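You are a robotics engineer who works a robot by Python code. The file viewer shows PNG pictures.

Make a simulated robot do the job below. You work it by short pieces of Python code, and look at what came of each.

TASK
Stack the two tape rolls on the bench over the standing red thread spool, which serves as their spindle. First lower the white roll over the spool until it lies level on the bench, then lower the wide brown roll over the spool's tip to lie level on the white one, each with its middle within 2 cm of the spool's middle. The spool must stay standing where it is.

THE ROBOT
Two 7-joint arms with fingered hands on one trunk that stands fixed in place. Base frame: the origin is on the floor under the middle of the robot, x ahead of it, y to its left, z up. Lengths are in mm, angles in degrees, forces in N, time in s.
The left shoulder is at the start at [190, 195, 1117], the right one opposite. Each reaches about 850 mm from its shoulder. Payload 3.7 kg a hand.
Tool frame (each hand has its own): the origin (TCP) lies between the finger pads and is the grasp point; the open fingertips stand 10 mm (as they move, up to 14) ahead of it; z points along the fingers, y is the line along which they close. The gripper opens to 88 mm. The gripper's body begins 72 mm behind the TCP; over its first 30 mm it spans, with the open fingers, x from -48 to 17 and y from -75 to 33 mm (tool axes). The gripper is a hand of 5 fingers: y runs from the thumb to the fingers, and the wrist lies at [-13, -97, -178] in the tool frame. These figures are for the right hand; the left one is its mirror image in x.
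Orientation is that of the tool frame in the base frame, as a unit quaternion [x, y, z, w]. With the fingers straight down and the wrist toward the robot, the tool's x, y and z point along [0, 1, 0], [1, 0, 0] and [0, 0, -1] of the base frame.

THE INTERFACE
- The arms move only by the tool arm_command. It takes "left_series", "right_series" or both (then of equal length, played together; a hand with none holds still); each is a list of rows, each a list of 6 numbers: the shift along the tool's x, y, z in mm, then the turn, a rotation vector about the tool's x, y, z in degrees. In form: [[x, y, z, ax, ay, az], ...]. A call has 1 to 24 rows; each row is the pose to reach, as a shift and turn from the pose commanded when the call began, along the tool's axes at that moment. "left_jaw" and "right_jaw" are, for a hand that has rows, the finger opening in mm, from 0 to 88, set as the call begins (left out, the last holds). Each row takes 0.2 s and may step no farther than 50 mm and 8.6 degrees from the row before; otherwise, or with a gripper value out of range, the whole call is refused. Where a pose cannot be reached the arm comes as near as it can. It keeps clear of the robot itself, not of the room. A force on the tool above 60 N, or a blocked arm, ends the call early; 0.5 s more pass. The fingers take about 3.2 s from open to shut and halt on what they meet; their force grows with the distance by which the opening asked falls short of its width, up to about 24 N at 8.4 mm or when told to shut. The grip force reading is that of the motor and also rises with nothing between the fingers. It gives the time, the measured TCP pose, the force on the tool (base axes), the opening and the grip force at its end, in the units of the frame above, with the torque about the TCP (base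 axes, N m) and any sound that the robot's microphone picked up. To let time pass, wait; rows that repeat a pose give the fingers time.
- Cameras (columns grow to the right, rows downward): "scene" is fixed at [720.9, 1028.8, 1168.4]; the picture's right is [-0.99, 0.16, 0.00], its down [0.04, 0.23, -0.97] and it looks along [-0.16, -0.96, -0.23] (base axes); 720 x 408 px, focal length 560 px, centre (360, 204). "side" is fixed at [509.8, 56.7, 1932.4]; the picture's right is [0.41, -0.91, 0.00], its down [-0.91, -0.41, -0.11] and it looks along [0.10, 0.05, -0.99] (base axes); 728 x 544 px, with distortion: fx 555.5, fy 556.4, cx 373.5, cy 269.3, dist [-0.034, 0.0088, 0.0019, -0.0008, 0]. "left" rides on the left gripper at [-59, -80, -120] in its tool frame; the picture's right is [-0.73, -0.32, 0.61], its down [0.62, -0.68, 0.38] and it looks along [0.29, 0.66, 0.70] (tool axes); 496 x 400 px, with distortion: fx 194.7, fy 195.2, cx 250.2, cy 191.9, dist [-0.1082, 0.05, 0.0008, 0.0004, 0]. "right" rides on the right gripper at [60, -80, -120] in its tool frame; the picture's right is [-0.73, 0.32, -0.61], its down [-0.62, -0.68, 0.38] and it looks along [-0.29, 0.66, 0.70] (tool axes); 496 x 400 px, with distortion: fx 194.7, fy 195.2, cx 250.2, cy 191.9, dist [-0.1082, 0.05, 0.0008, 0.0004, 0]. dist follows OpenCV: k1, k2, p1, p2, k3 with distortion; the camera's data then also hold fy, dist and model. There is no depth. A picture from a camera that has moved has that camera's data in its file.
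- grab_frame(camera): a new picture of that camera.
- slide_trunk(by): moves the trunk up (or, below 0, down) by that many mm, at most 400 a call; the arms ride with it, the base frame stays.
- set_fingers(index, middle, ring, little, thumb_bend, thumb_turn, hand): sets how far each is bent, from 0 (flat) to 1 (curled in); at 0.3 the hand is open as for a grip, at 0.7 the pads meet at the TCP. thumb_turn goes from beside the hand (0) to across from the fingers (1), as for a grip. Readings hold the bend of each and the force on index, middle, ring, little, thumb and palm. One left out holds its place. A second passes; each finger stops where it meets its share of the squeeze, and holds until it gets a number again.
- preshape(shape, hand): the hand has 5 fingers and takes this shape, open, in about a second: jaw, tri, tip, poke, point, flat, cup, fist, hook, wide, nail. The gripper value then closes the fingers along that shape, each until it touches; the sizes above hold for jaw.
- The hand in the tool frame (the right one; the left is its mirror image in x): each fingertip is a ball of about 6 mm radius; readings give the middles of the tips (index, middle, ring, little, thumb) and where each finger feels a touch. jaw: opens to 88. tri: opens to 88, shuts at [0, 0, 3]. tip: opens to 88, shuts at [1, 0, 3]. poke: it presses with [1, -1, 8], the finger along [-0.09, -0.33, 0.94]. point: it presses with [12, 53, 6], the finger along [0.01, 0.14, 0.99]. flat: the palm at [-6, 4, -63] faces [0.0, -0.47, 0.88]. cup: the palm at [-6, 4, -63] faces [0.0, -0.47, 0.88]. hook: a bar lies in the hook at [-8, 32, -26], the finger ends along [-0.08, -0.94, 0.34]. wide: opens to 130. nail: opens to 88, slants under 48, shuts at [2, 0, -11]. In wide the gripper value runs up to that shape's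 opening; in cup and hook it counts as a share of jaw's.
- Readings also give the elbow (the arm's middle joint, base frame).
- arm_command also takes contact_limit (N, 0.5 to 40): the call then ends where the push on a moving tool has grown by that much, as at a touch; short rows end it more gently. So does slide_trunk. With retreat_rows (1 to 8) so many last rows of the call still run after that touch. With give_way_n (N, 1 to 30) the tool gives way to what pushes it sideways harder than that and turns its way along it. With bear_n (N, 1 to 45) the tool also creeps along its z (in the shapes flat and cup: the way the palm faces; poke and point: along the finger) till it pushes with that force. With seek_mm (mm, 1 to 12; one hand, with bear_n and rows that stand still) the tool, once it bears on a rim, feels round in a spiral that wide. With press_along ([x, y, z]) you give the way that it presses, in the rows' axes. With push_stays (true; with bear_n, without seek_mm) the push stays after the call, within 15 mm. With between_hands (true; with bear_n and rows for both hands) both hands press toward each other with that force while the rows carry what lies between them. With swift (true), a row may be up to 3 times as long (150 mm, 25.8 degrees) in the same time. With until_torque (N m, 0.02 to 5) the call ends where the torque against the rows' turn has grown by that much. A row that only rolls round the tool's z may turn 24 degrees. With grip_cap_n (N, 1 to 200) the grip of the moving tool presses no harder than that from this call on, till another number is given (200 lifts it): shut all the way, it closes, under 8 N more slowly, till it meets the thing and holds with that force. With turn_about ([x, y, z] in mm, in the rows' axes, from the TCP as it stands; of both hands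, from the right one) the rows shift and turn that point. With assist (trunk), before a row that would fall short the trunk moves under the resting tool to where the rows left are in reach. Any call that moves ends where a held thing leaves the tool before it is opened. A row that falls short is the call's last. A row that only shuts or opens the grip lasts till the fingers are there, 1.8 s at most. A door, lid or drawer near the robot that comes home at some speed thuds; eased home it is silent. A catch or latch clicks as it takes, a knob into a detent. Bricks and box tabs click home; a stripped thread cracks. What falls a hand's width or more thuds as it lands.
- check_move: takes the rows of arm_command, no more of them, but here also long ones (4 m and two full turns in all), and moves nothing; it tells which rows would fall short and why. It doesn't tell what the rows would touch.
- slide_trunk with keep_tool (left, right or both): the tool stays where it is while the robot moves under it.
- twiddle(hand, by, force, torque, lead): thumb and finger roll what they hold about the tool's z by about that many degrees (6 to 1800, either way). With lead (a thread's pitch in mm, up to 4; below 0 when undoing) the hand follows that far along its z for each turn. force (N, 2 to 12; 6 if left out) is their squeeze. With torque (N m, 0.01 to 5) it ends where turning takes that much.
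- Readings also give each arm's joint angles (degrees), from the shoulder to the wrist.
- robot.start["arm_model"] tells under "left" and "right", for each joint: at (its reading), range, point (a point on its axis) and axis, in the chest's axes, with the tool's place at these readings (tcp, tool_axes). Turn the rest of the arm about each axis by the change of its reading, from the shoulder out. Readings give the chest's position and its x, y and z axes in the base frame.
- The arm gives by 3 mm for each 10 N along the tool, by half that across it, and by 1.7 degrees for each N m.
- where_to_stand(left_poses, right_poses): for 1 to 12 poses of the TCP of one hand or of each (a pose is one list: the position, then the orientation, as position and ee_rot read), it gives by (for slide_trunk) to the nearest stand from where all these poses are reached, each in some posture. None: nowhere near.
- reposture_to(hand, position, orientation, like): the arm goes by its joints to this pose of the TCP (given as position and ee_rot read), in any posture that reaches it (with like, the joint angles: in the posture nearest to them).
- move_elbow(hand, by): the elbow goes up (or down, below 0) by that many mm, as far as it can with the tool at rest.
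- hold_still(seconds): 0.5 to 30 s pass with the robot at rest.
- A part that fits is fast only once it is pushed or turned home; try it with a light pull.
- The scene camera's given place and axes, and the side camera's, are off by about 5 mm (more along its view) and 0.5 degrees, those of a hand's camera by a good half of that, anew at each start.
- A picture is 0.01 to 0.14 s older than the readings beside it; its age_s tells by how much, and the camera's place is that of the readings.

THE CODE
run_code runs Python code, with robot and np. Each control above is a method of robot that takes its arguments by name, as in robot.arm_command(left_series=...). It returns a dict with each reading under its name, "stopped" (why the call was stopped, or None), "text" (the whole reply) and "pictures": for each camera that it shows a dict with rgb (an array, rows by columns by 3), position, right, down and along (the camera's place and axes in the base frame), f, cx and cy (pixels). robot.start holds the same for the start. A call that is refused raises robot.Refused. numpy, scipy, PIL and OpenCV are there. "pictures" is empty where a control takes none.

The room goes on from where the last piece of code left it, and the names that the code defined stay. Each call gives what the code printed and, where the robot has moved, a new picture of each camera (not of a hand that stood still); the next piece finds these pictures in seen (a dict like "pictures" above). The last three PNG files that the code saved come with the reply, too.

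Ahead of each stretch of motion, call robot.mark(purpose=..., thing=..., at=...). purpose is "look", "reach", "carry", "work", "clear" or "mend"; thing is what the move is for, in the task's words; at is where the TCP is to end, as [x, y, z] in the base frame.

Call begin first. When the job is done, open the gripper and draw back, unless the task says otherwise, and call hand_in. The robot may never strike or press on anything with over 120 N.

Request:
begin()

```text
The code runs in /workdir/runs/start0.
time_s: 0.0
left_position: [480.9, 274.4, 1125.0]
left_ee_rot: [0.706, 0.708, 0.0, -0.001]
left_force: [0.0, 0.4, 0.0]
left_ft_torque: [-0.01, 0.01, -0.05]
left_grip_width: 87.8
left_finger_force: 0.0
left_shape: jaw
left_bend: [0.3, 0.3, 0.3, 0.3, 0.3, 0.97]
left_finger forces: [0.1, 0.0, 0.1, 0.1, 0.0, 0.0]
left_fingertips: [[-5.1, 49.5, 1.2], [9.0, 49.5, 2.1], [22.9, 49.7, -0.9], [35.9, 48.3, -15.6], [0.5, -49.6, 2.0]]
left_joint angles: [94.5, 68.5, -13.9, 138.3, 89.7, -115.2, 56.3]
left_elbow: [320.8, 500.8, 1089.5]
right_position: [481.6, -189.5, 1167.0]
right_ee_rot: [0.706, 0.708, -0.001, 0.0]
right_force: [-0.2, 0.2, -0.8]
right_ft_torque: [0.01, 0.01, 0.0]
right_grip_width: 87.6
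right_finger_force: 0.1
right_shape: jaw
right_bend: [0.3, 0.3, 0.3, 0.3, 0.3, 0.97]
right_finger forces: [0.1, 0.0, 0.0, 0.0, 0.1, 0.0]
right_fingertips: [[4.7, 49.5, 2.6], [-8.6, 49.9, 2.3], [-23.8, 50.7, -0.9], [-36.5, 47.2, -16.0], [0.3, -50.3, 0.5]]
right_joint angles: [129.6, 56.7, -46.0, 135.5, -84.1, 115.2, -105.3]
right_elbow: [382.6, -460.0, 1178.0]
trunk travel left (down, up): [-142.0, 274.0]
chest position: [172.6, -0.9, 1126.2]
chest axes: [[0.8802, 0.0003, -0.4745], [-0.0004, 1.0, 0.0], [0.4745, 0.0002, 0.8802]]
at 0 s; pictures: scene, right, left, side
```

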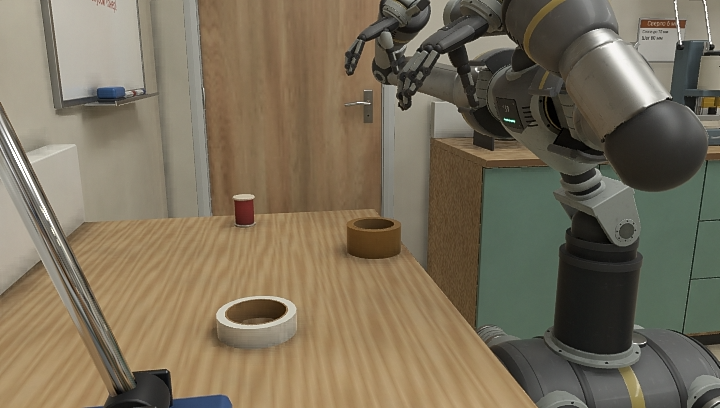

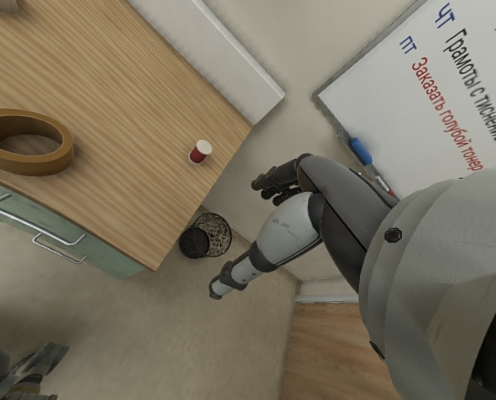

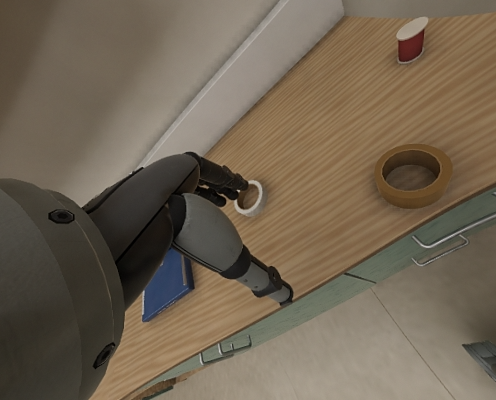

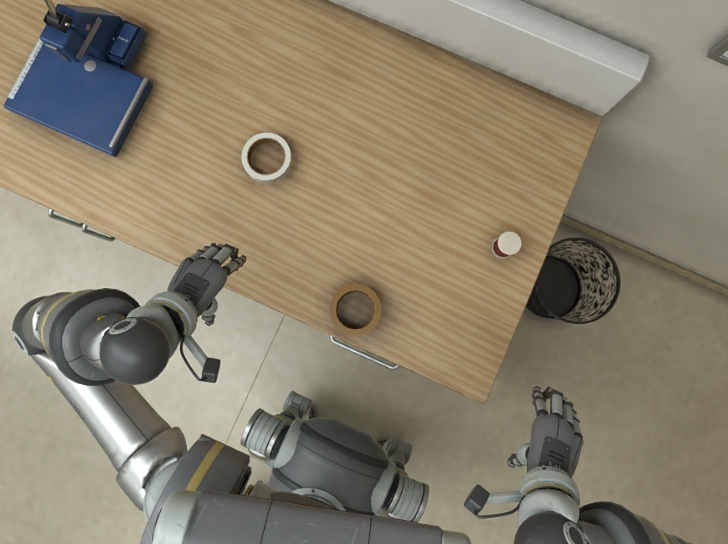

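```python
import cv2, json
from PIL import Image
S=robot.start
print(S.keys())
P=S['pictures']
for k,v in P.items():
    print(k,{a:b for a,b in v.items() if a!='rgb'})
print(json.dumps(S['arm_model']))
def crop(p,box,s,name):
    im=Image.fromarray(p['rgb']).crop(box)
    im=im.resize((im.width*s,im.height*s),Image.BICUBIC); im.save(name)
crop(P['scene'],(200,180,420,360),5,'a.png')
crop(P['side'],(230,120,540,350),4,'b.png')
```

```text
dict_keys(['stopped', 'text', 'time_s', 'left_position', 'left_ee_rot', 'left_force', 'left_ft_torque', 'left_grip_width', 'left_finger_force', 'left_shape', 'left_bend', 'left_finger forces', 'left_fingertips', 'left_joint angles', 'left_elbow', 'right_position', 'right_ee_rot', 'right_force', 'right_ft_torque', 'right_grip_width', 'right_finger_force', 'right_shape', 'right_bend', 'right_finger forces', 'right_fingertips', 'right_joint angles', 'right_elbow', 'trunk travel left (down, up)', 'chest position', 'chest axes', 'pictures', 'arm_model'])
scene {'position': array([ 720.9, 1028.8, 1168.4]), 'right': array([-0.9863,  0.1649,  0.    ]), 'down': array([ 0.0377,  0.2253, -0.9736]), 'along': array([-0.1605, -0.9602, -0.2284]), 'f': 560.5, 'cx': 360.0, 'cy': 204.0, 'age_s': 0.049}
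right {'position': array([ 400.2, -130.8, 1286.9]), 'right': array([ 0.3232, -0.7262,  0.6067]), 'down': array([-0.681 , -0.6237, -0.3839]), 'along': array([ 0.6571, -0.289 , -0.6962]), 'f': 194.7, 'cx': 250.2, 'cy': 191.9, 'fy': 195.2, 'dist': array([-0.1082,  0.05  ,  0.0008,  0.0004,  0.    ]), 'model': 'radial', 'age_s': 0.053}
left {'position': array([ 401.5,  215.3, 1245.9]), 'right': array([-0.3244, -0.7248, -0.6078]), 'down': array([-0.6818,  0.6246, -0.3809]), 'along': array([ 0.6557,  0.2908, -0.6967]), 'f': 194.7, 'cx': 250.2, 'cy': 191.9, 'fy': 195.2, 'dist': array([-0.1082,  0.05  ,  0.0008,  0.0004,  0.    ]), 'model': 'radial', 'age_s': 0.045}
side {'position': array([ 509.8,   56.7, 1932.4]), 'right': array([ 0.4094, -0.9124,  0.    ]), 'down': array([-0.9067, -0.4069, -0.111 ]), 'along': array([ 0.1012,  0.0454, -0.9938]), 'f': 555.5, 'cx': 373.5, 'cy': 269.3, 'fy': 556.4, 'dist': array([-0.034 ,  0.0088,  0.0019, -0.0008,  0.    ]), 'model': 'radial', 'age_s': 0.042}
{"left": {"at": [94.54, 68.47, -13.87, 138.27, 89.69, -115.17, 56.3], "range": [[-66.0, 170.0], [-23.0, 147.0], [-147.0, 147.0], [2.0, 144.0], [-164.0, 164.0], [-115.0, 115.0], [-172.0, 172.0]], "point": [[20.0, 125.0, 0.0], [20.0, 195.0, 0.0], [56.5, 287.9, 2.9], [146.1, 501.9, 39.2], [139.3, 444.5, 124.2], [102.5, 287.3, 256.7], [152.5, 287.3, 233.7]], "axis": [[0.0, -1.0, 0.0], [-0.0791, 0.0, 0.9969], [-0.3658, -0.9303, -0.029], [0.9193, -0.3562, -0.1675], [0.1762, 0.7528, -0.6342], [-0.3471, -0.5554, -0.7557], [-0.9086, -0.0004, 0.4176]], "slides": [false, false, false, false, false, false, false], "tcp": [272.2, 274.8, 146.1], "tool_axes": [[-0.0007, 1.0, -0.0004], [0.8804, 0.0008, 0.4743], [0.4743, 0.0, -0.8804]]}, "right": {"at": [129.58, 56.7, -46.02, 135.53, -84.08, 115.16, -105.26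], "range": [[-66.0, 170.0], [-23.0, 147.0], [-147.0, 147.0], [2.0, 144.0], [-164.0, 164.0], [-115.0, 115.0], [-172.0, 172.0]], "point": [[20.0, -125.0, 0.0], [20.0, -195.0, 0.0], [62.2, -278.5, 34.9], [161.4, -461.3, 144.0], [142.6, -384.6, 209.7], [82.6, -202.2, 291.9], [132.6, -202.1, 269.0]], "axis": [[0.0, -1.0, 0.0], [0.6372, 0.0, -0.7707], [0.4231, -0.8358, 0.3498], [-0.9058, -0.3812, 0.1848], [-0.2871, 0.8732, 0.3937], [-0.4033, 0.2627, -0.8766], [0.9085, 0.0003, -0.4179]], "slides": [false, false, false, false, false, false, false], "tcp": [252.2, -189.5, 181.3], "tool_axes": [[-0.0005, 1.0, -0.0003], [0.8805, 0.0006, 0.4741], [0.4741, -0.0001, -0.8805]]}}
at 0 s; pictures: a.png, b.png
```

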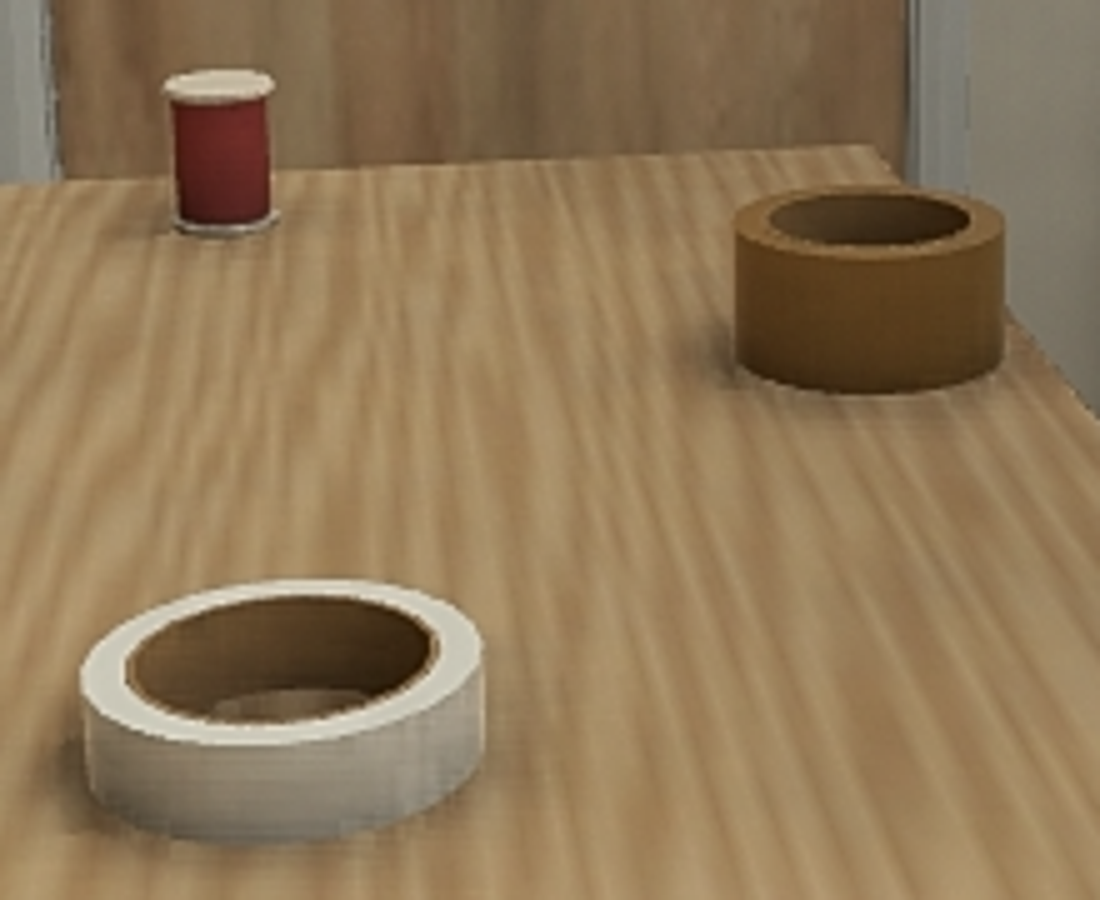

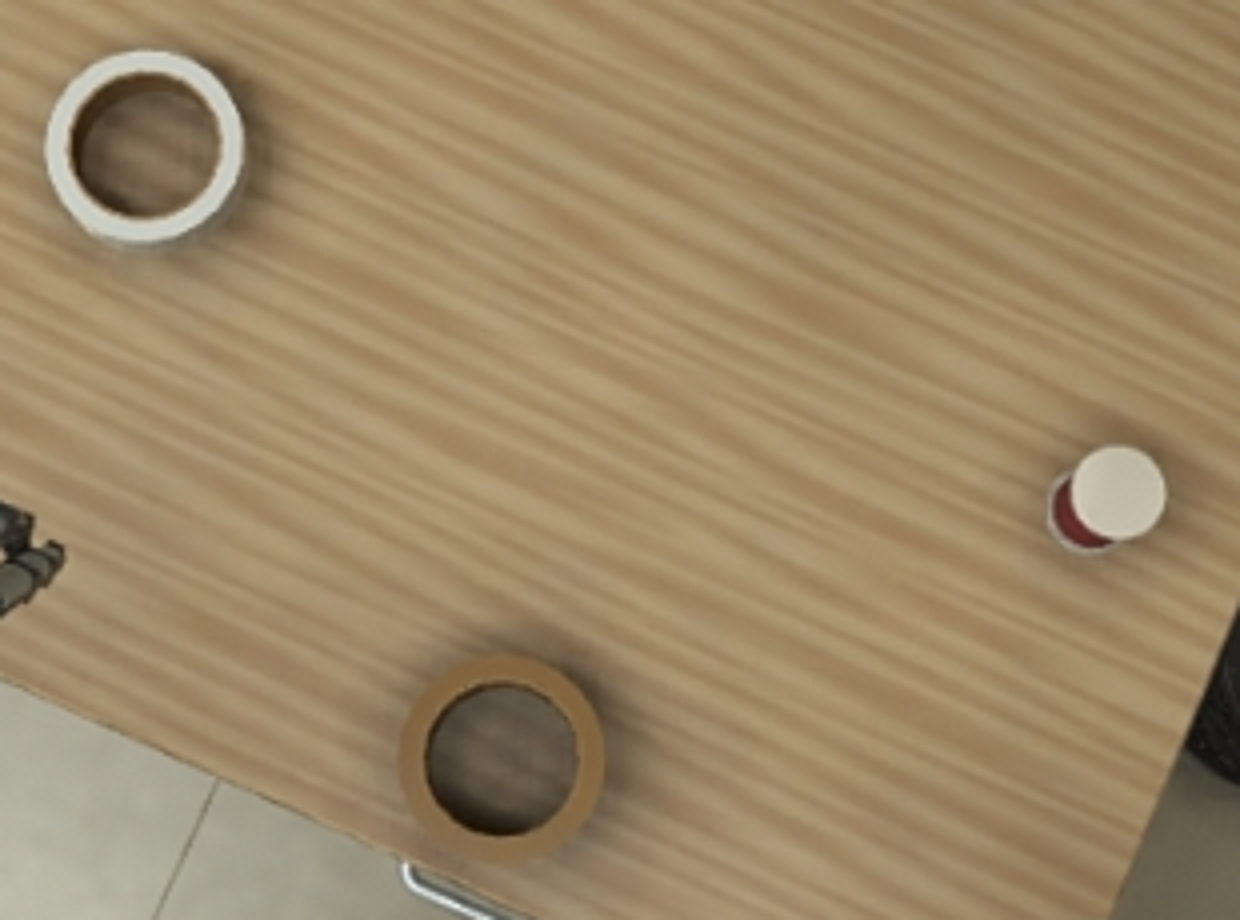

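```python
from scipy.spatial.transform import Rotation as Rot
from scipy.optimize import least_squares
def KD(p):
    K=np.array([[p['f'],0,p['cx']],[0,p.get('fy',p['f']),p['cy']],[0,0,1.]])
    return K,np.array(p.get('dist',np.zeros(5)),float)
def RC(p): return np.array([p['right'],p['down'],p['along']],float)
def ray(p,u,v):
    K,D=KD(p)
    n=cv2.undistortPointsIter(np.array([[[u,v]]],float),K,D,None,None,(3,100,1e-9))[0,0]
    d=RC(p).T@np.array([n[0],n[1],1]); return np.array(p['position'],float),d/np.linalg.norm(d)
def proj(p,X):
    K,D=KD(p); X=np.atleast_2d(X).astype(float)
    c=(X-p['position'])@RC(p).T
    return cv2.projectPoints(c.reshape(-1,1,3),np.zeros(3),np.zeros(3),K,D)[0][:,0]
def onz(p,u,v,z):
    o,d=ray(p,u,v); return o+d*(z-o[2])/d[2]
def tri(obs):
    A=np.zeros((3,3));b=np.zeros(3)
    rs=[ray(*o) for o in obs]
    for o,d in rs:
        M=np.eye(3)-np.outer(d,d);A+=M;b+=M@o
    X=np.linalg.solve(A,b)
    return X,[round(float(np.linalg.norm(np.cross(X-o,d))),1) for o,d in rs]
sc=lambda x,y:(200+x/5-.5,180+y/5-.5)
sd=lambda x,y:(230+x/4-.5,120+y/4-.5)
for n,a,b in [('white',(283,661),(145,146)),('brown',(870,222),(502,759)),('spool',(219,84),(1118,492))]:
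    print(n,tri([(P['scene'],*sc(*a)),(P['side'],*sd(*b))]))
print('corner',tri([(P['scene'],*sc(870,146)),(P['side'],484,401)]))
crop(P['right'],(0,90,260,290),4,'a.png')
crop(P['left'],(216,0,496,230),4,'b.png')
```

```text
white (array([736.9507474 , 386.54365223, 885.88458759]), [4.1, 4.1])
brown (array([537.44736564, 103.23775501, 911.39865643]), [4.8, 4.8])
spool (array([ 765.97660277, -105.06423432,  922.67345024]), [5.5, 5.5])
corner (array([ 481.21756075, -187.88437033,  866.49630236]), [5.1, 5.1])
at 0 s; pictures: a.png, b.png
```

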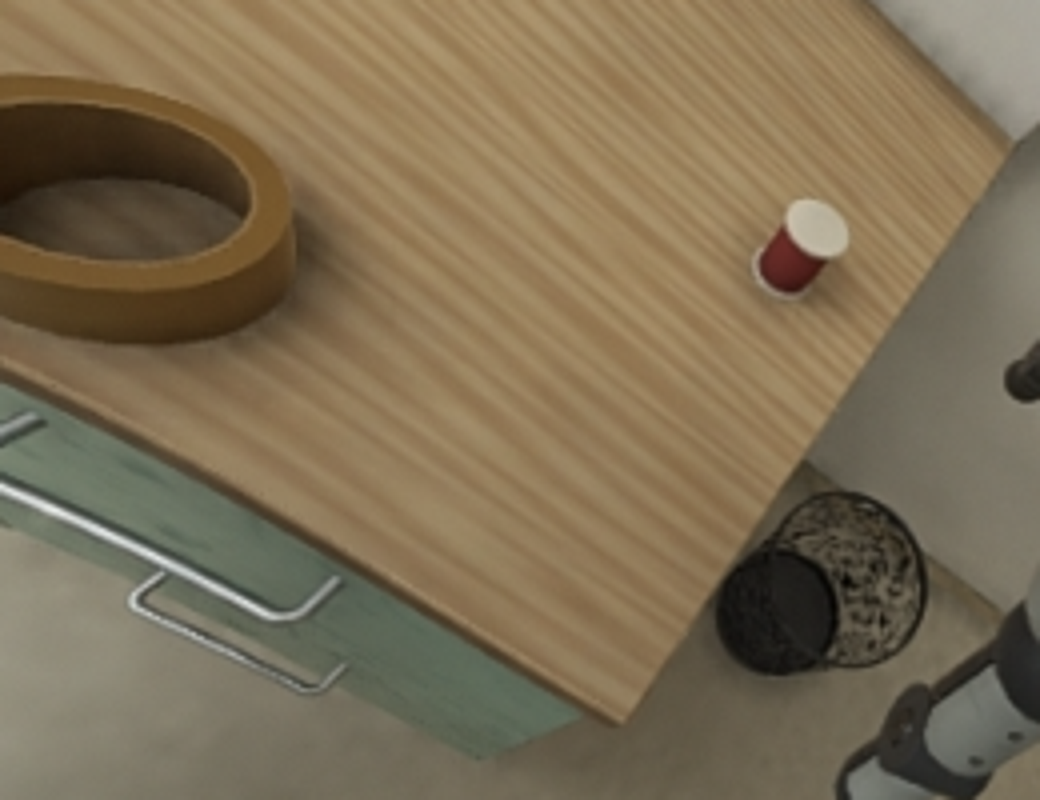

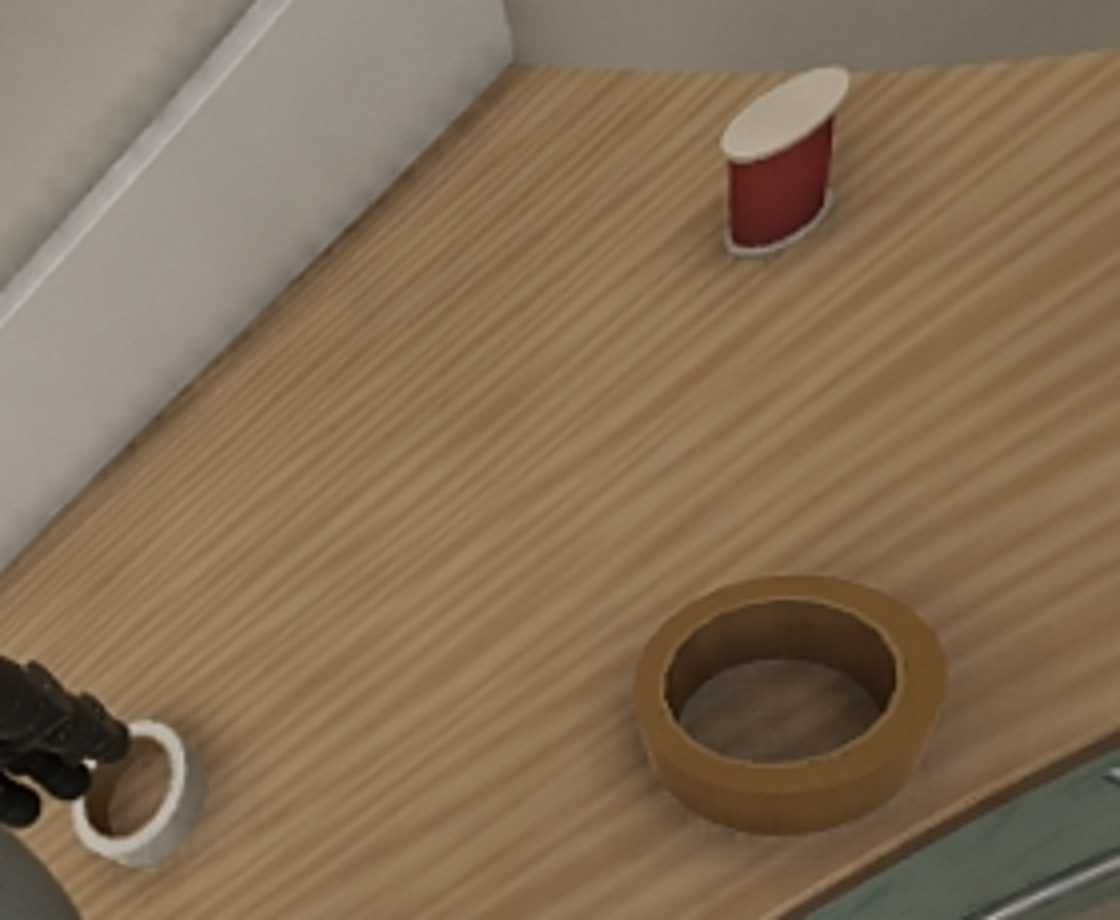

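```python
rr=lambda x,y:(0+x/4-.5,90+y/4-.5)
ll=lambda x,y:(216+x/4-.5,0+y/4-.5)
def adj(p,d):
    q=dict(p); R=Rot.from_rotvec(np.radians(d[3:6])).as_matrix()
    q['position']=np.array(p['position'])+d[:3]
    for k in('right','down','along'): q[k]=R@p[k]
    return q
cams=['scene','side','right','left']
pts={'white':{'scene':sc(283,659),'side':sd(145,146),'left':ll(130,786)},
'brown':{'scene':sc(870,221),'side':sd(502,759),'left':ll(776,680)},
'spool':{'scene':sc(219,83),'side':sd(1118,492),'left':ll(785,113),'right':rr(817,229)},
'corner':{'scene':sc(870,146),'side':(484,401),'right':rr(626,722)},
'corner2':{'scene':(83,222),'side':(601,116),'right':rr(1012,148),'left':ll(513,63)}}
names=list(pts)
x0=np.concatenate([np.zeros(24)]+[tri([(P[c],*uv) for c,uv in pts[n].items()])[0] for n in names])
sig={'scene':[5,5,5,.5,.5,.5],'side':[5,5,7,.5,.5,.5],'right':[3,3,3,.3,.3,.3],'left':[3,3,3,.3,.3,.3]}
def res(x):
    r=[]
    C={c:adj(P[c],x[6*i:6*i+6]) for i,c in enumerate(cams)}
    for i,c in enumerate(cams): r+=list(x[6*i:6*i+6]/sig[c])
    for j,n in enumerate(names):
        for c,uv in pts[n].items(): r+=list((proj(C[c],x[24+3*j:27+3*j])[0]-uv)/(1.0 if 'corner' in n else .6))
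    return np.array(r)
s=least_squares(res,x0)
np.set_printoptions(precision=2,suppress=True,linewidth=150)
print(s.x[:24].reshape(4,6));print(s.x[24:].reshape(-1,3));print(s.fun[24:])
C0={c:adj(P[c],s.x[6*i:6*i+6]) for i,c in enumerate(cams)}
xb0=s.x.copy()
W,B,SP=s.x[24:33].reshape(3,3)
def dia(c,a,b,z): return np.linalg.norm(onz(C0[c],*a,z)-onz(C0[c],*b,z))
print(dia('side',sd(45,146),sd(245,146),W[2]),dia('side',sd(69,146),sd(222,146),W[2]))
print(dia('side',sd(398,759),sd(605,759),B[2]),dia('side',sd(425,759),sd(578,759),B[2]))
print(dia('side',sd(1072,492),sd(1165,492),SP[2]))
```

```text
[[-0.36 -0.99 -0.75  0.35  0.06 -0.26]
 [ 0.13 -1.69  2.1  -0.34 -0.15 -0.05]
 [-0.82  0.23  0.47  0.01 -0.08 -0.01]
 [ 0.9   0.74 -0.59 -0.    0.1   0.19]]
[[ 737.58  380.47  879.73]
 [ 535.75   96.84  903.52]
 [ 765.85 -114.67  914.53]
 [ 478.5  -198.28  855.93]
 [1103.21 -198.3   851.5 ]]
[-0.12 -0.12  0.09 -0.08  0.16  0.48  0.2   0.14 -0.05  0.06 -0.09 -0.26  0.02 -0.02  0.01  0.12 -0.23 -0.1  -0.03  0.19 -0.32 -0.06  0.07  0.07
 -0.25  0.1   0.21  0.19 -0.02 -0.24  0.49 -0.58  0.46  0.22]
98.01495139842268 74.97908264053677
95.8350637755175 70.83225920365926
43.657598755000954
at 0 s; pictures: none, as the robot has not moved
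```

```python
from scipy.ndimage import map_coordinates
def circ(c,r,th): return np.c_[c[0]+r*np.cos(th),c[1]+r*np.sin(th),np.full(len(th),c[2])]
TH=np.linspace(0,2*np.pi,73)
def overlay(p,cam,circles,box,s,extra=None):
    im=np.array(Image.fromarray(p['rgb']).crop(box).resize(((box[2]-box[0])*s,(box[3]-box[1])*s),Image.BICUBIC))
    for c,r in circles:
        uv=(proj(cam,circ(c,r,TH))+.5-box[:2])*s
        for a in uv: cv2.circle(im,(int(a[0]),int(a[1])),1,(0,255,255),-1)
    if extra is not None:
        for a in (proj(cam,extra)+.5-box[:2])*s: cv2.circle(im,(int(a[0]),int(a[1])),3,(255,0,255),-1)
    return im
def around(cam,X,h):
    u=proj(cam,X)[0].round().astype(int); return (u[0]-h,u[1]-h,u[0]+h,u[1]+h)
ZT=855
cs=[(W,49),(W,37.5),([W[0],W[1],ZT],49),(B,48),(B,35.4),([B[0],B[1],ZT],48),(SP,21.8),([SP[0],SP[1],ZT],21.8)]
rows=[]
for X in (W,B,SP):
    rows.append(np.hstack([overlay(P[c],C0[c],cs,around(C0[c],X-[0,0,15],50 if X is not SP else 25),4 if X is not SP else 8) for c in cams]))
Image.fromarray(np.vstack(rows)).save('a.png')
```

```text
at 0 s; pictures: a.png
```

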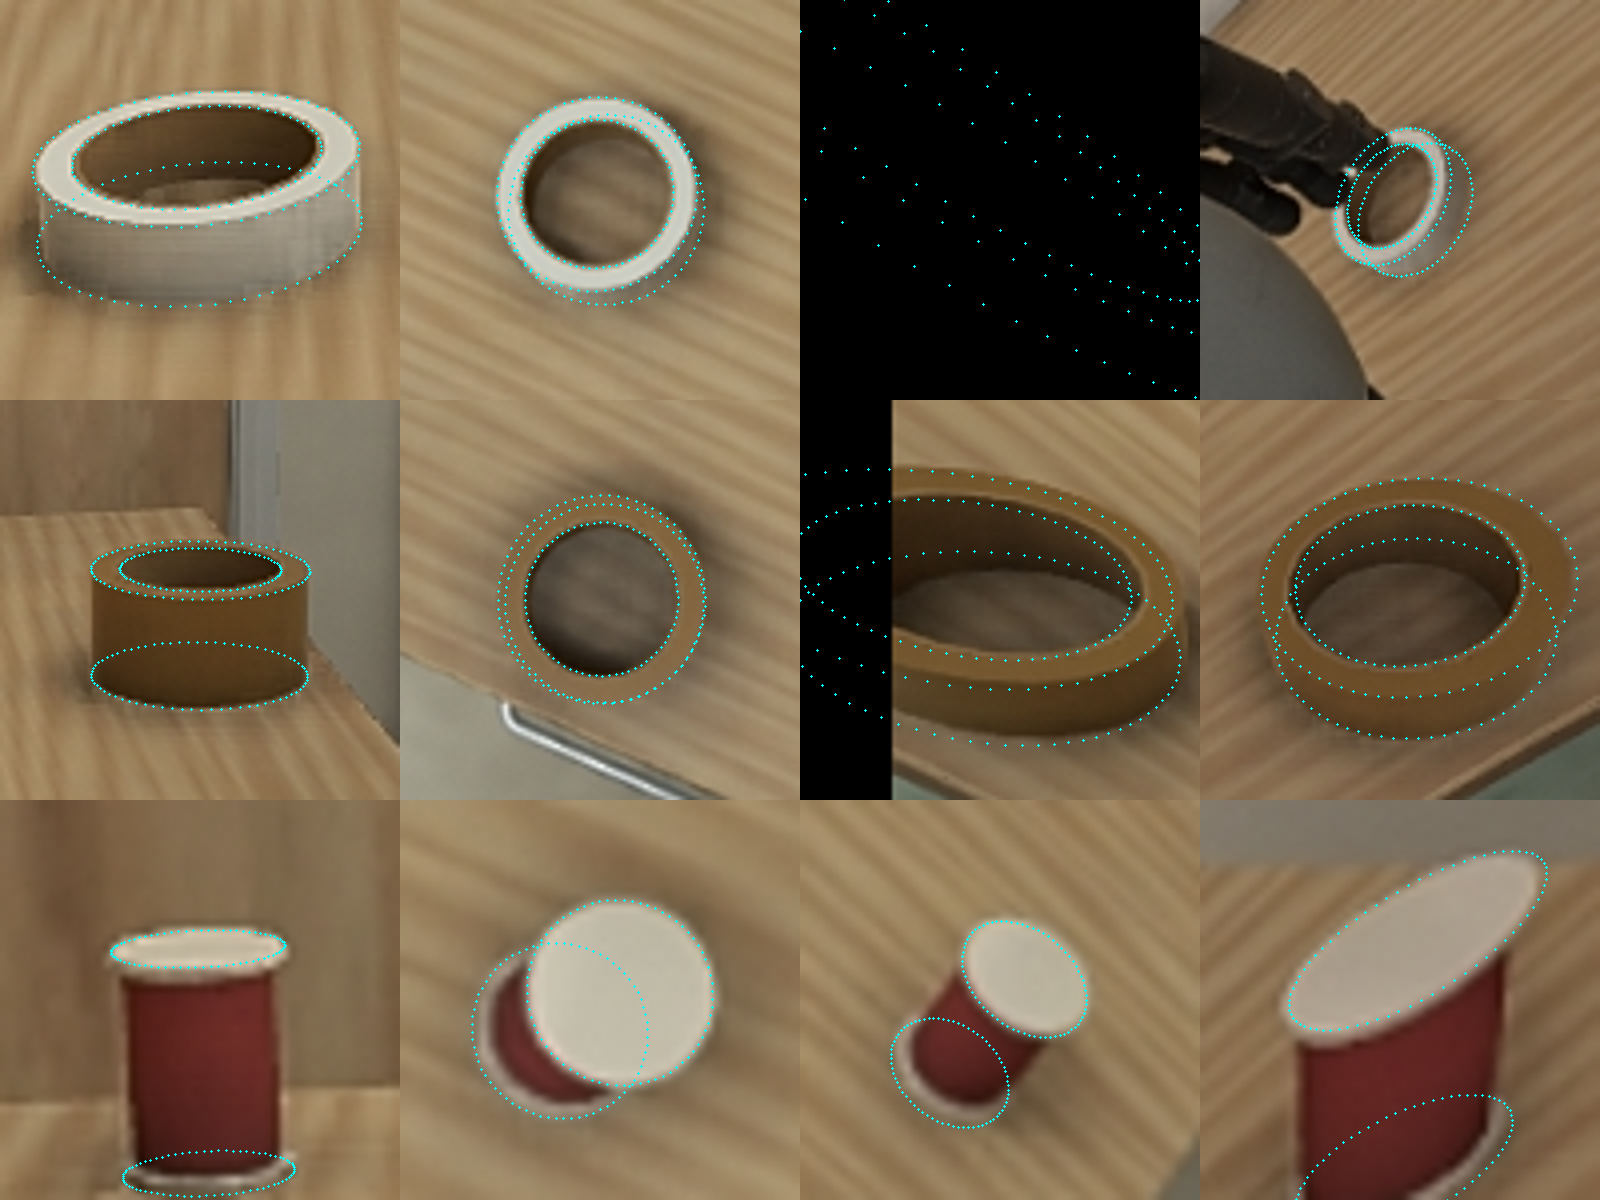

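```python
crop(P['scene'],(330,0,530,130),6,'a.png')
R0=np.array([[0,1,0],[1,0,0],[0,0,-1.]]).T
def Ry(yaw): return Rot.from_euler('z',yaw,degrees=True).as_matrix()@R0
def row(p0,Ra,p,Rb):
    return list(Ra.T@(np.array(p)-p0))+list(np.degrees(Rot.from_matrix(Ra.T@Rb).as_rotvec()))
cur={'p':np.array(S['left_position']),'R':Rot.from_quat(S['left_ee_rot']).as_matrix()}
for yw,ys,yb in [(0,-30,-30),(-10,-45,-45)]:
    way=[([738,380,930],yw),([738,380,868],yw),([738,380,960],yw),([766,-115,960],ys),([766,-115,868],ys),([766,-115,970],ys),([536,97,970],yb),([536,97,890],yb),([536,97,980],yb),([766,-115,980],ys),([766,-115,914],ys)]
    r=robot.check_move(left_series=[row(cur['p'],cur['R'],p,Ry(y)) for p,y in way])
    print(r['text'])
```

```text
every row is in reach
left fingertips at the last pose, as now bent (base frame): [[806.0, -144.0, 914.0], [814.0, -133.0, 913.0], [821.0, -121.0, 916.0], [825.0, -108.0, 932.0], [723.0, -90.0, 915.0]]
every row is in reach
left fingertips at the last pose, as now bent (base frame): [[797.0, -154.0, 914.0], [807.0, -145.0, 913.0], [817.0, -135.0, 916.0], [825.0, -124.0, 932.0], [731.0, -80.0, 915.0]]
at 0 s; pictures: scene, side, a.png
```

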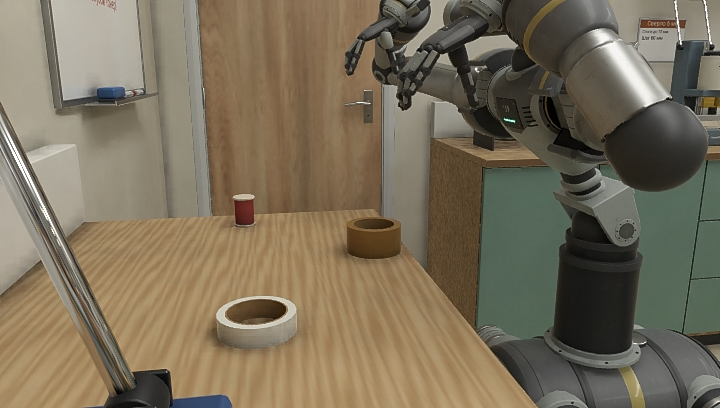

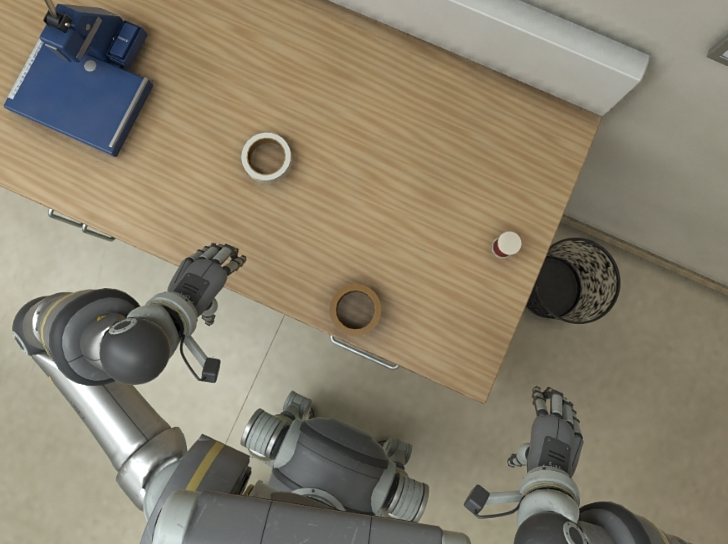

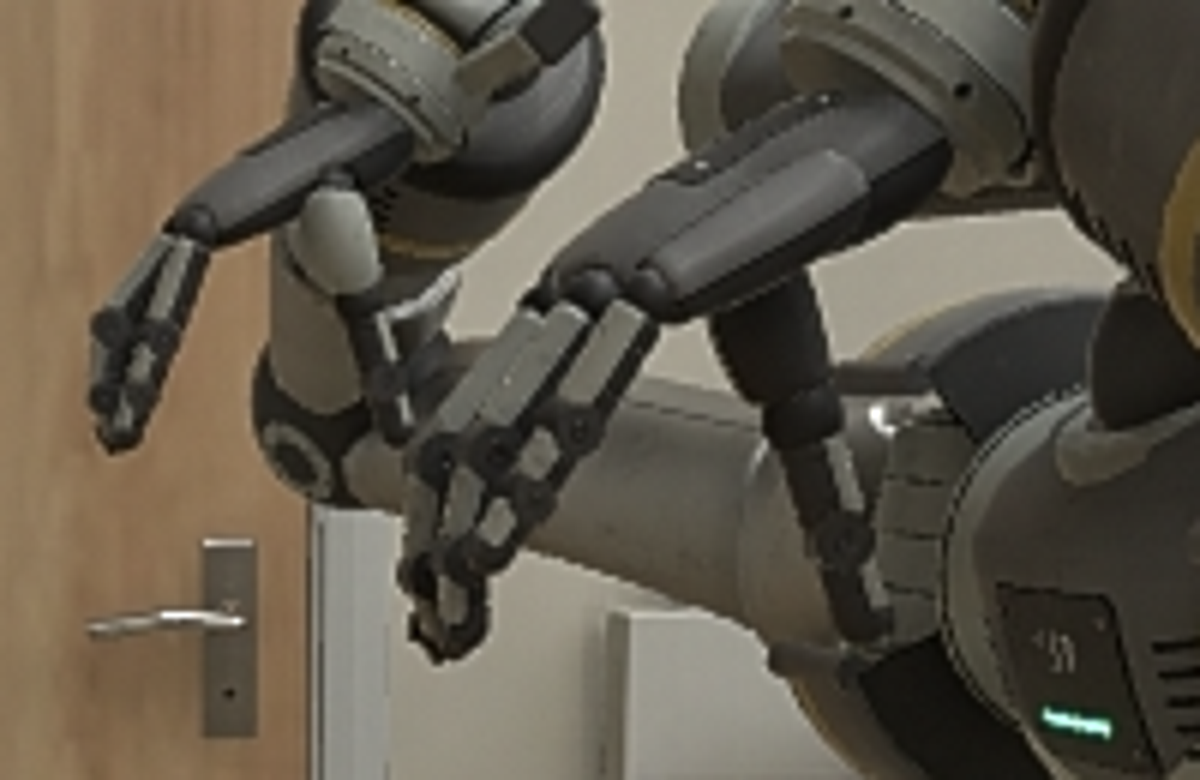

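```python
from scipy.spatial.transform import Slerp
from scipy.special import comb
last=S
def upd(r,show=True):
    global last
    last=r; cur['p']=np.array(r['left_position']); cur['R']=Rot.from_quat(r['left_ee_rot']).as_matrix()
    if show: print('\n'.join(l for l in r['text'].split('\n') if not l.startswith('right_')))
    return r
def plan(ctrl,R1,n):
    pts=np.array([cur['p']]+[np.array(c,float) for c in ctrl]); m=len(pts)-1
    t=np.linspace(0,1,400)
    cv=sum(comb(m,i)*((1-t)**(m-i)*t**i)[:,None]*pts[i] for i in range(m+1))
    L=np.r_[0,np.cumsum(np.linalg.norm(np.diff(cv,axis=0),axis=1))]
    u=np.arange(1,n+1)/n; e=(1-np.cos(np.pi*u))/2
    sl=Slerp([0,1],Rot.from_matrix([cur['R'],R1]))
    ps=np.array([[np.interp(a*L[-1],L,cv[:,k]) for k in range(3)] for a in e])
    return [[float(v) for v in row(cur['p'],cur['R'],p,sl(min(a,1)).as_matrix())] for p,a in zip(ps,e)],ps
def go(ctrl,R1,n,**kw):
    rows,ps=plan(ctrl,R1,n)
    return upd(robot.arm_command(left_series=rows,**kw))
Rw=Ry(0)
gW=np.array([W[0],W[1],0])-Rw@np.array([4.5,0,0])
robot.mark(purpose='reach',thing='white tape roll',at=[float(gW[0]),float(gW[1]),868.0])
upd(robot.preshape(shape='wide',hand='left'))
go([[gW[0]-20,gW[1]-8,1060],[gW[0],gW[1],905]],Rw,15,left_jaw=122)
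```

```text
time_s: 0.9
left_position: [481.0, 274.3, 1125.0]
left_ee_rot: [0.707, 0.708, 0.0, -0.001]
left_force: [1.6, 0.0, 0.1]
left_ft_torque: [0.01, 0.0, 0.0]
left_grip_width: 126.5
left_finger_force: 0.0
left_shape: wide
left_bend: [0.14, 0.17, 0.15, 0.05, 0.0, 1.0]
left_finger forces: [0.1, 0.0, 0.0, 0.0, 0.0, 0.0]
left_fingertips: [[-5.5, 69.1, -10.0], [8.7, 69.2, -9.3], [23.4, 68.0, -11.5], [36.7, 62.3, -27.5], [0.1, -70.2, -12.6]]
left_joint angles: [94.5, 68.5, -13.9, 138.3, 89.7, -115.2, 56.3]
left_elbow: [320.6, 501.9, 1090.5]
trunk travel left (down, up): [-142.0, 274.0]
chest position: [172.6, -1.0, 1126.2]
chest axes: [[0.8802, 0.0, -0.4745], [0.0, 1.0, 0.0], [0.4745, 0.0, 0.8802]]
time_s: 4.3
left_position: [737.5, 375.5, 906.0]
left_ee_rot: [0.707, 0.708, 0.0, -0.001]
left_force: [0.3, 0.2, 1.0]
left_ft_torque: [0.0, -0.02, 0.02]
left_grip_width: 122.1
left_finger_force: 0.0
left_shape: wide
left_bend: [0.17, 0.18, 0.15, 0.07, 0.0, 1.0]
left_finger forces: [0.0, 0.0, 0.0, 0.0, 0.0, 0.1]
left_fingertips: [[-5.1, 65.5, -9.2], [8.2, 66.7, -7.8], [23.4, 68.0, -11.5], [37.2, 61.1, -27.4], [-0.1, -66.8, -8.1]]
left_joint angles: [78.7, 58.4, -39.0, 90.9, 56.9, -70.6, 21.4]
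left_elbow: [351.9, 471.0, 1013.2]
left joints allow a turn about the tool's z of: [100.0, -150.0]
trunk travel left (down, up): [-142.0, 274.0]
chest position: [172.7, -1.0, 1126.0]
chest axes: [[0.88, 0.0, -0.475], [0.0, 1.0, 0.0], [0.475, 0.0, 0.88]]
at 4 s; pictures: scene, left, side
```

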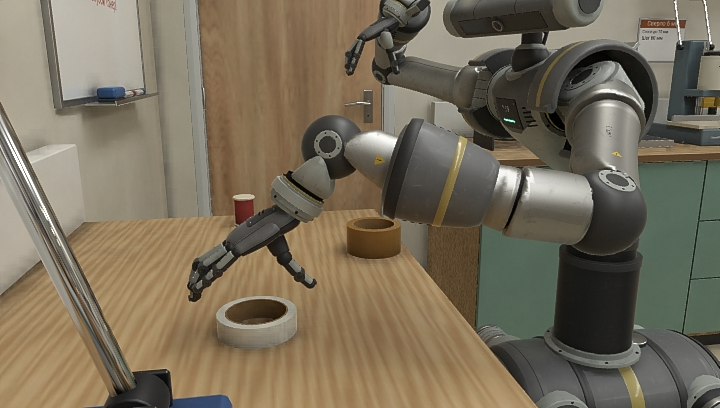

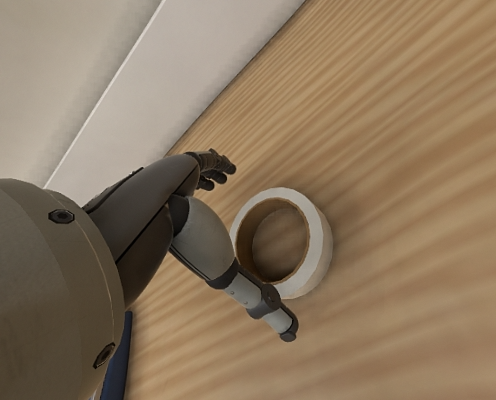

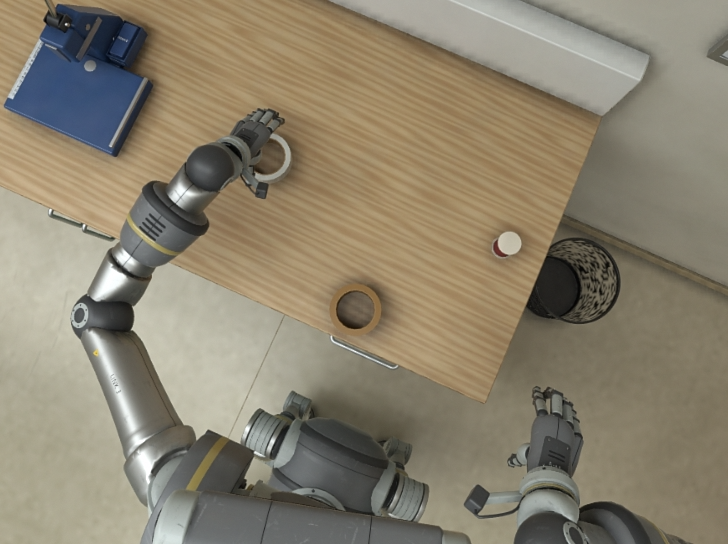

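```python
P1=dict(seen); r1=last
def tips(r,h='left'):
    return np.array(r[h+'_position'])+np.array(r[h+'_fingertips'])@Rot.from_quat(r[h+'_ee_rot']).as_matrix().T
print(tips(last))
Image.fromarray(overlay(P1['scene'],C0['scene'],cs[:3],(170,200,340,360),6,tips(last))).save('a.png')
Image.fromarray(overlay(P1['left'],P1['left'],cs[:3],(170,135,350,350),5,tips(last))).save('b.png')
Image.fromarray(overlay(P1['side'],C0['side'],cs[:3],(215,95,315,205),8,tips(last))).save('c.png')
```

```text
[[803.02 370.48 915.1 ]
 [804.2  383.78 913.72]
 [805.48 398.98 917.44]
 [798.59 412.75 933.37]
 [670.71 375.29 914.19]]
at 4 s; pictures: a.png, b.png, c.png
```

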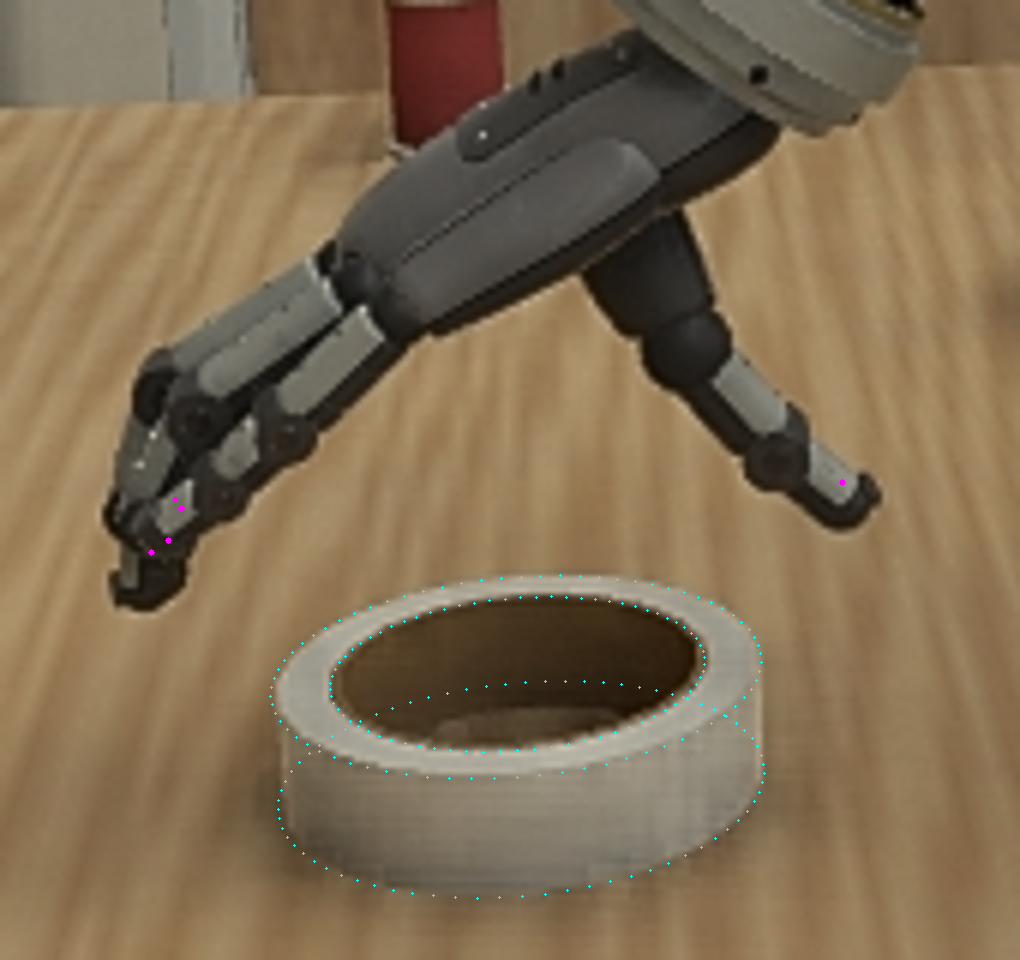

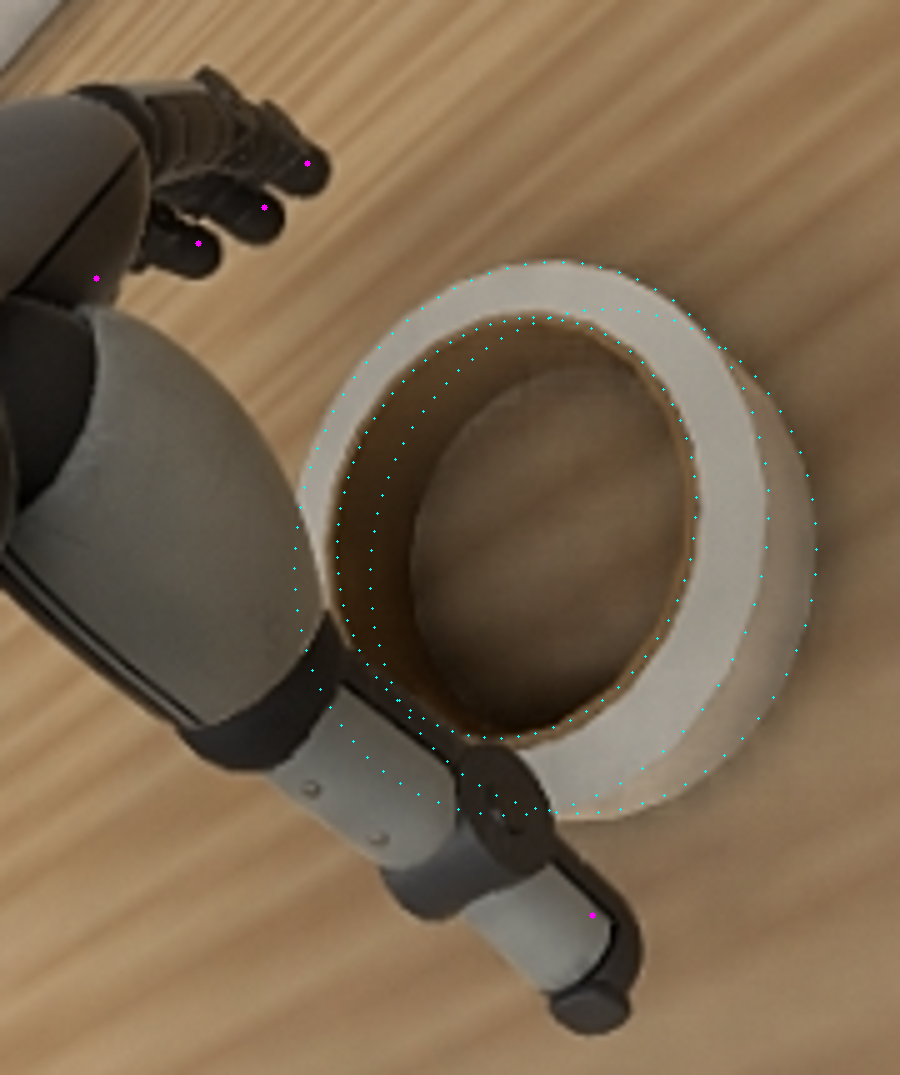

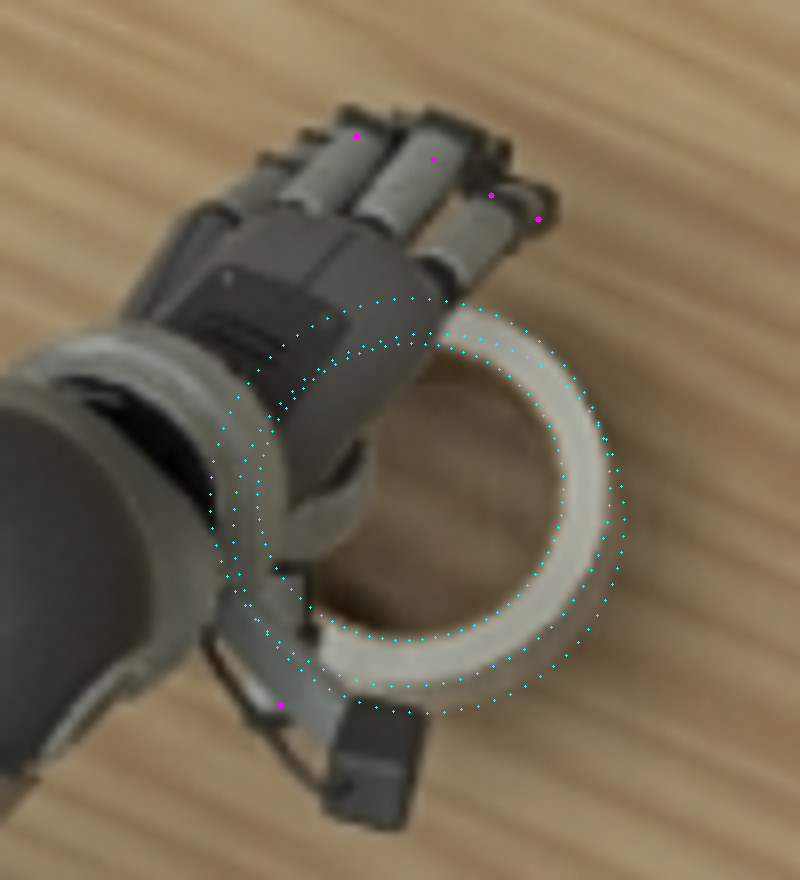

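```python
def ony(p,u,v,y):
    o,d=ray(p,u,v); return o+d*(y-o[1])/d[1]
f=lambda x,y:(170+x/6-.5,200+y/6-.5)
for n,xy,y in [('thumb tip bottom',(842,530),375),('ip',(772,490),375),('mcp bottom',(675,388),374),('mcp inner',(643,355),374),('thenar',(620,330),372),('thenar top',(582,275),372),('palm',(440,335),412),('ring bottom',(148,610),399),('little bottom',(165,560),412)]:
    X=ony(C0['scene'],*f(*xy),y); print(n,X,cur['R'].T@(X-cur['p']))
# white roll from the hand camera alone
g=lambda x,y:(170+x/5-.5,135+y/5-.5)
def fitc(p,uv,z):
    X=np.array([onz(p,*a,z) for a in uv])[:,:2]
    s=least_squares(lambda q:np.linalg.norm(X-q[:2],axis=1)-q[2],[*X.mean(0),40]); return s.x,np.abs(s.fun).max()
def snap(p,cam,c,r,ths,w=3,sign=0):
    im=p['rgb'].astype(float); out=[]
    for t in np.radians(ths):
        a=proj(cam,circ(c,r,np.array([t,t+.01]))); b=proj(cam,circ(c,r+1,np.array([t])))[0]
        tg=a[1]-a[0]; n=np.array([tg[1],-tg[0]]); n/=np.linalg.norm(n)
        if n@(b-a[0])<0:n=-n
        s=np.arange(-w,w+.01,.1); q=a[0]+s[:,None]*n
        v1=np.array([map_coordinates(im[...,k],(q+.6*n)[:,::-1].T,order=1) for k in range(3)]);v0=np.array([map_coordinates(im[...,k],(q-.6*n)[:,::-1].T,order=1) for k in range(3)])
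        gr=np.linalg.norm(v1-v0,axis=0) if sign==0 else sign*(v1-v0).sum(0)
        out.append(q[np.argmax(gr)])
    return np.array(out)
uo=snap(P1['left'],P1['left'],W,49,np.arange(-150,60,10),sign=-1)
for z in (877,880,883): print(z,fitc(P1['left'],uo,z))
```

```text
thumb tip bottom [671.  375.  903.6] [ -0.41 -66.5    2.49]
ip [685.19 375.   913.32] [ -0.42 -52.32  -7.24]
mcp bottom [704.22 374.   936.2 ] [ -1.41 -33.33 -30.15]
mcp inner [710.41 374.   943.61] [ -1.41 -27.14 -37.58]
thenar [714.81 372.   948.51] [ -3.41 -22.75 -42.48]
thenar top [721.96 372.   960.54] [ -3.4  -15.62 -54.52]
palm [748.65 412.   962.73] [ 36.56  11.12 -56.7 ]
ring bottom [806.95 399.   905.74] [23.4  69.48  0.2 ]
little bottom [801.42 412.   921.01] [ 36.43  63.95 -15.05]
877 (array([739.28, 383.02,  50.74]), np.float64(0.4859255336635542))
880 (array([737.62, 381.69,  49.72]), np.float64(0.4761483604222363))
883 (array([735.97, 380.36,  48.7 ]), np.float64(0.46637119484889666))
at 4 s; pictures: none, as the robot has not moved
```

```python
gW=np.array([737,376.5,871.])
robot.mark(purpose='reach',thing='white tape roll',at=gW.tolist())
r=go([gW],Rw,5,left_jaw=114)
r=upd(robot.arm_command(left_series=[[0,0,0,0,0,0]],left_jaw=84,grip_cap_n=12))
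```

```text
time_s: 5.8
left_position: [737.6, 376.8, 870.0]
left_ee_rot: [0.706, 0.708, 0.0, -0.001]
left_force: [-0.8, -0.8, 0.0]
left_ft_torque: [-0.01, -0.02, 0.01]
left_grip_width: 114.1
left_finger_force: 0.2
left_shape: wide
left_bend: [0.21, 0.22, 0.19, 0.11, 0.0, 1.0]
left_finger forces: [0.1, 0.1, 0.1, 0.1, 0.0, 0.0]
left_fingertips: [[-4.7, 62.0, -6.0], [9.5, 63.2, -4.7], [22.9, 62.8, -7.9], [37.0, 58.9, -24.8], [-0.1, -63.3, -6.2]]
left_joint angles: [74.9, 58.0, -39.5, 90.0, 55.1, -66.2, 21.7]
left_elbow: [345.3, 466.2, 996.9]
left joints allow a turn about the tool's z of: [100.0, -150.0]
trunk travel left (down, up): [-142.0, 274.0]
chest position: [172.7, -1.0, 1126.0]
chest axes: [[0.88, 0.0, -0.475], [0.0, 1.0, 0.0], [0.475, 0.0, 0.88]]
time_s: 7.1
left_position: [736.9, 377.4, 872.4]
left_ee_rot: [0.706, 0.708, 0.0, -0.001]
left_force: [0.0, 0.1, 2.6]
left_mean force: [-0.22, 0.11, 1.18]
left_ft_torque: [-0.03, 0.0, -0.03]
left_grip_width: 93.2
left_finger_force: 4.7
left_shape: wide
left_bend: [0.26, 0.28, 0.31, 0.31, 0.21, 0.97]
left_finger forces: [5.7, 1.0, 0.5, 0.0, 7.5, 0.0]
left_fingertips: [[-5.3, 56.8, -1.0], [8.7, 53.2, 1.0], [22.6, 47.9, -0.3], [35.7, 47.2, -15.6], [-0.2, -53.8, 0.3]]
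left_touch: [[-6.1, 47.9, -12.8], [9.2, 47.9, 0.8], [21.0, 44.4, -0.2], -, [-1.1, -45.4, -13.1]]
left_joint angles: [75.0, 58.0, -39.5, 90.0, 55.2, -66.4, 21.7]
left_elbow: [344.3, 467.7, 999.8]
left joints allow a turn about the tool's z of: [100.0, -150.0]
trunk travel left (down, up): [-142.0, 274.0]
chest position: [172.4, -1.1, 1126.1]
chest axes: [[0.8802, 0.0, -0.4747], [0.0, 1.0, 0.0001], [0.4747, -0.0001, 0.8802]]
at 7 s; pictures: scene, left, side
```

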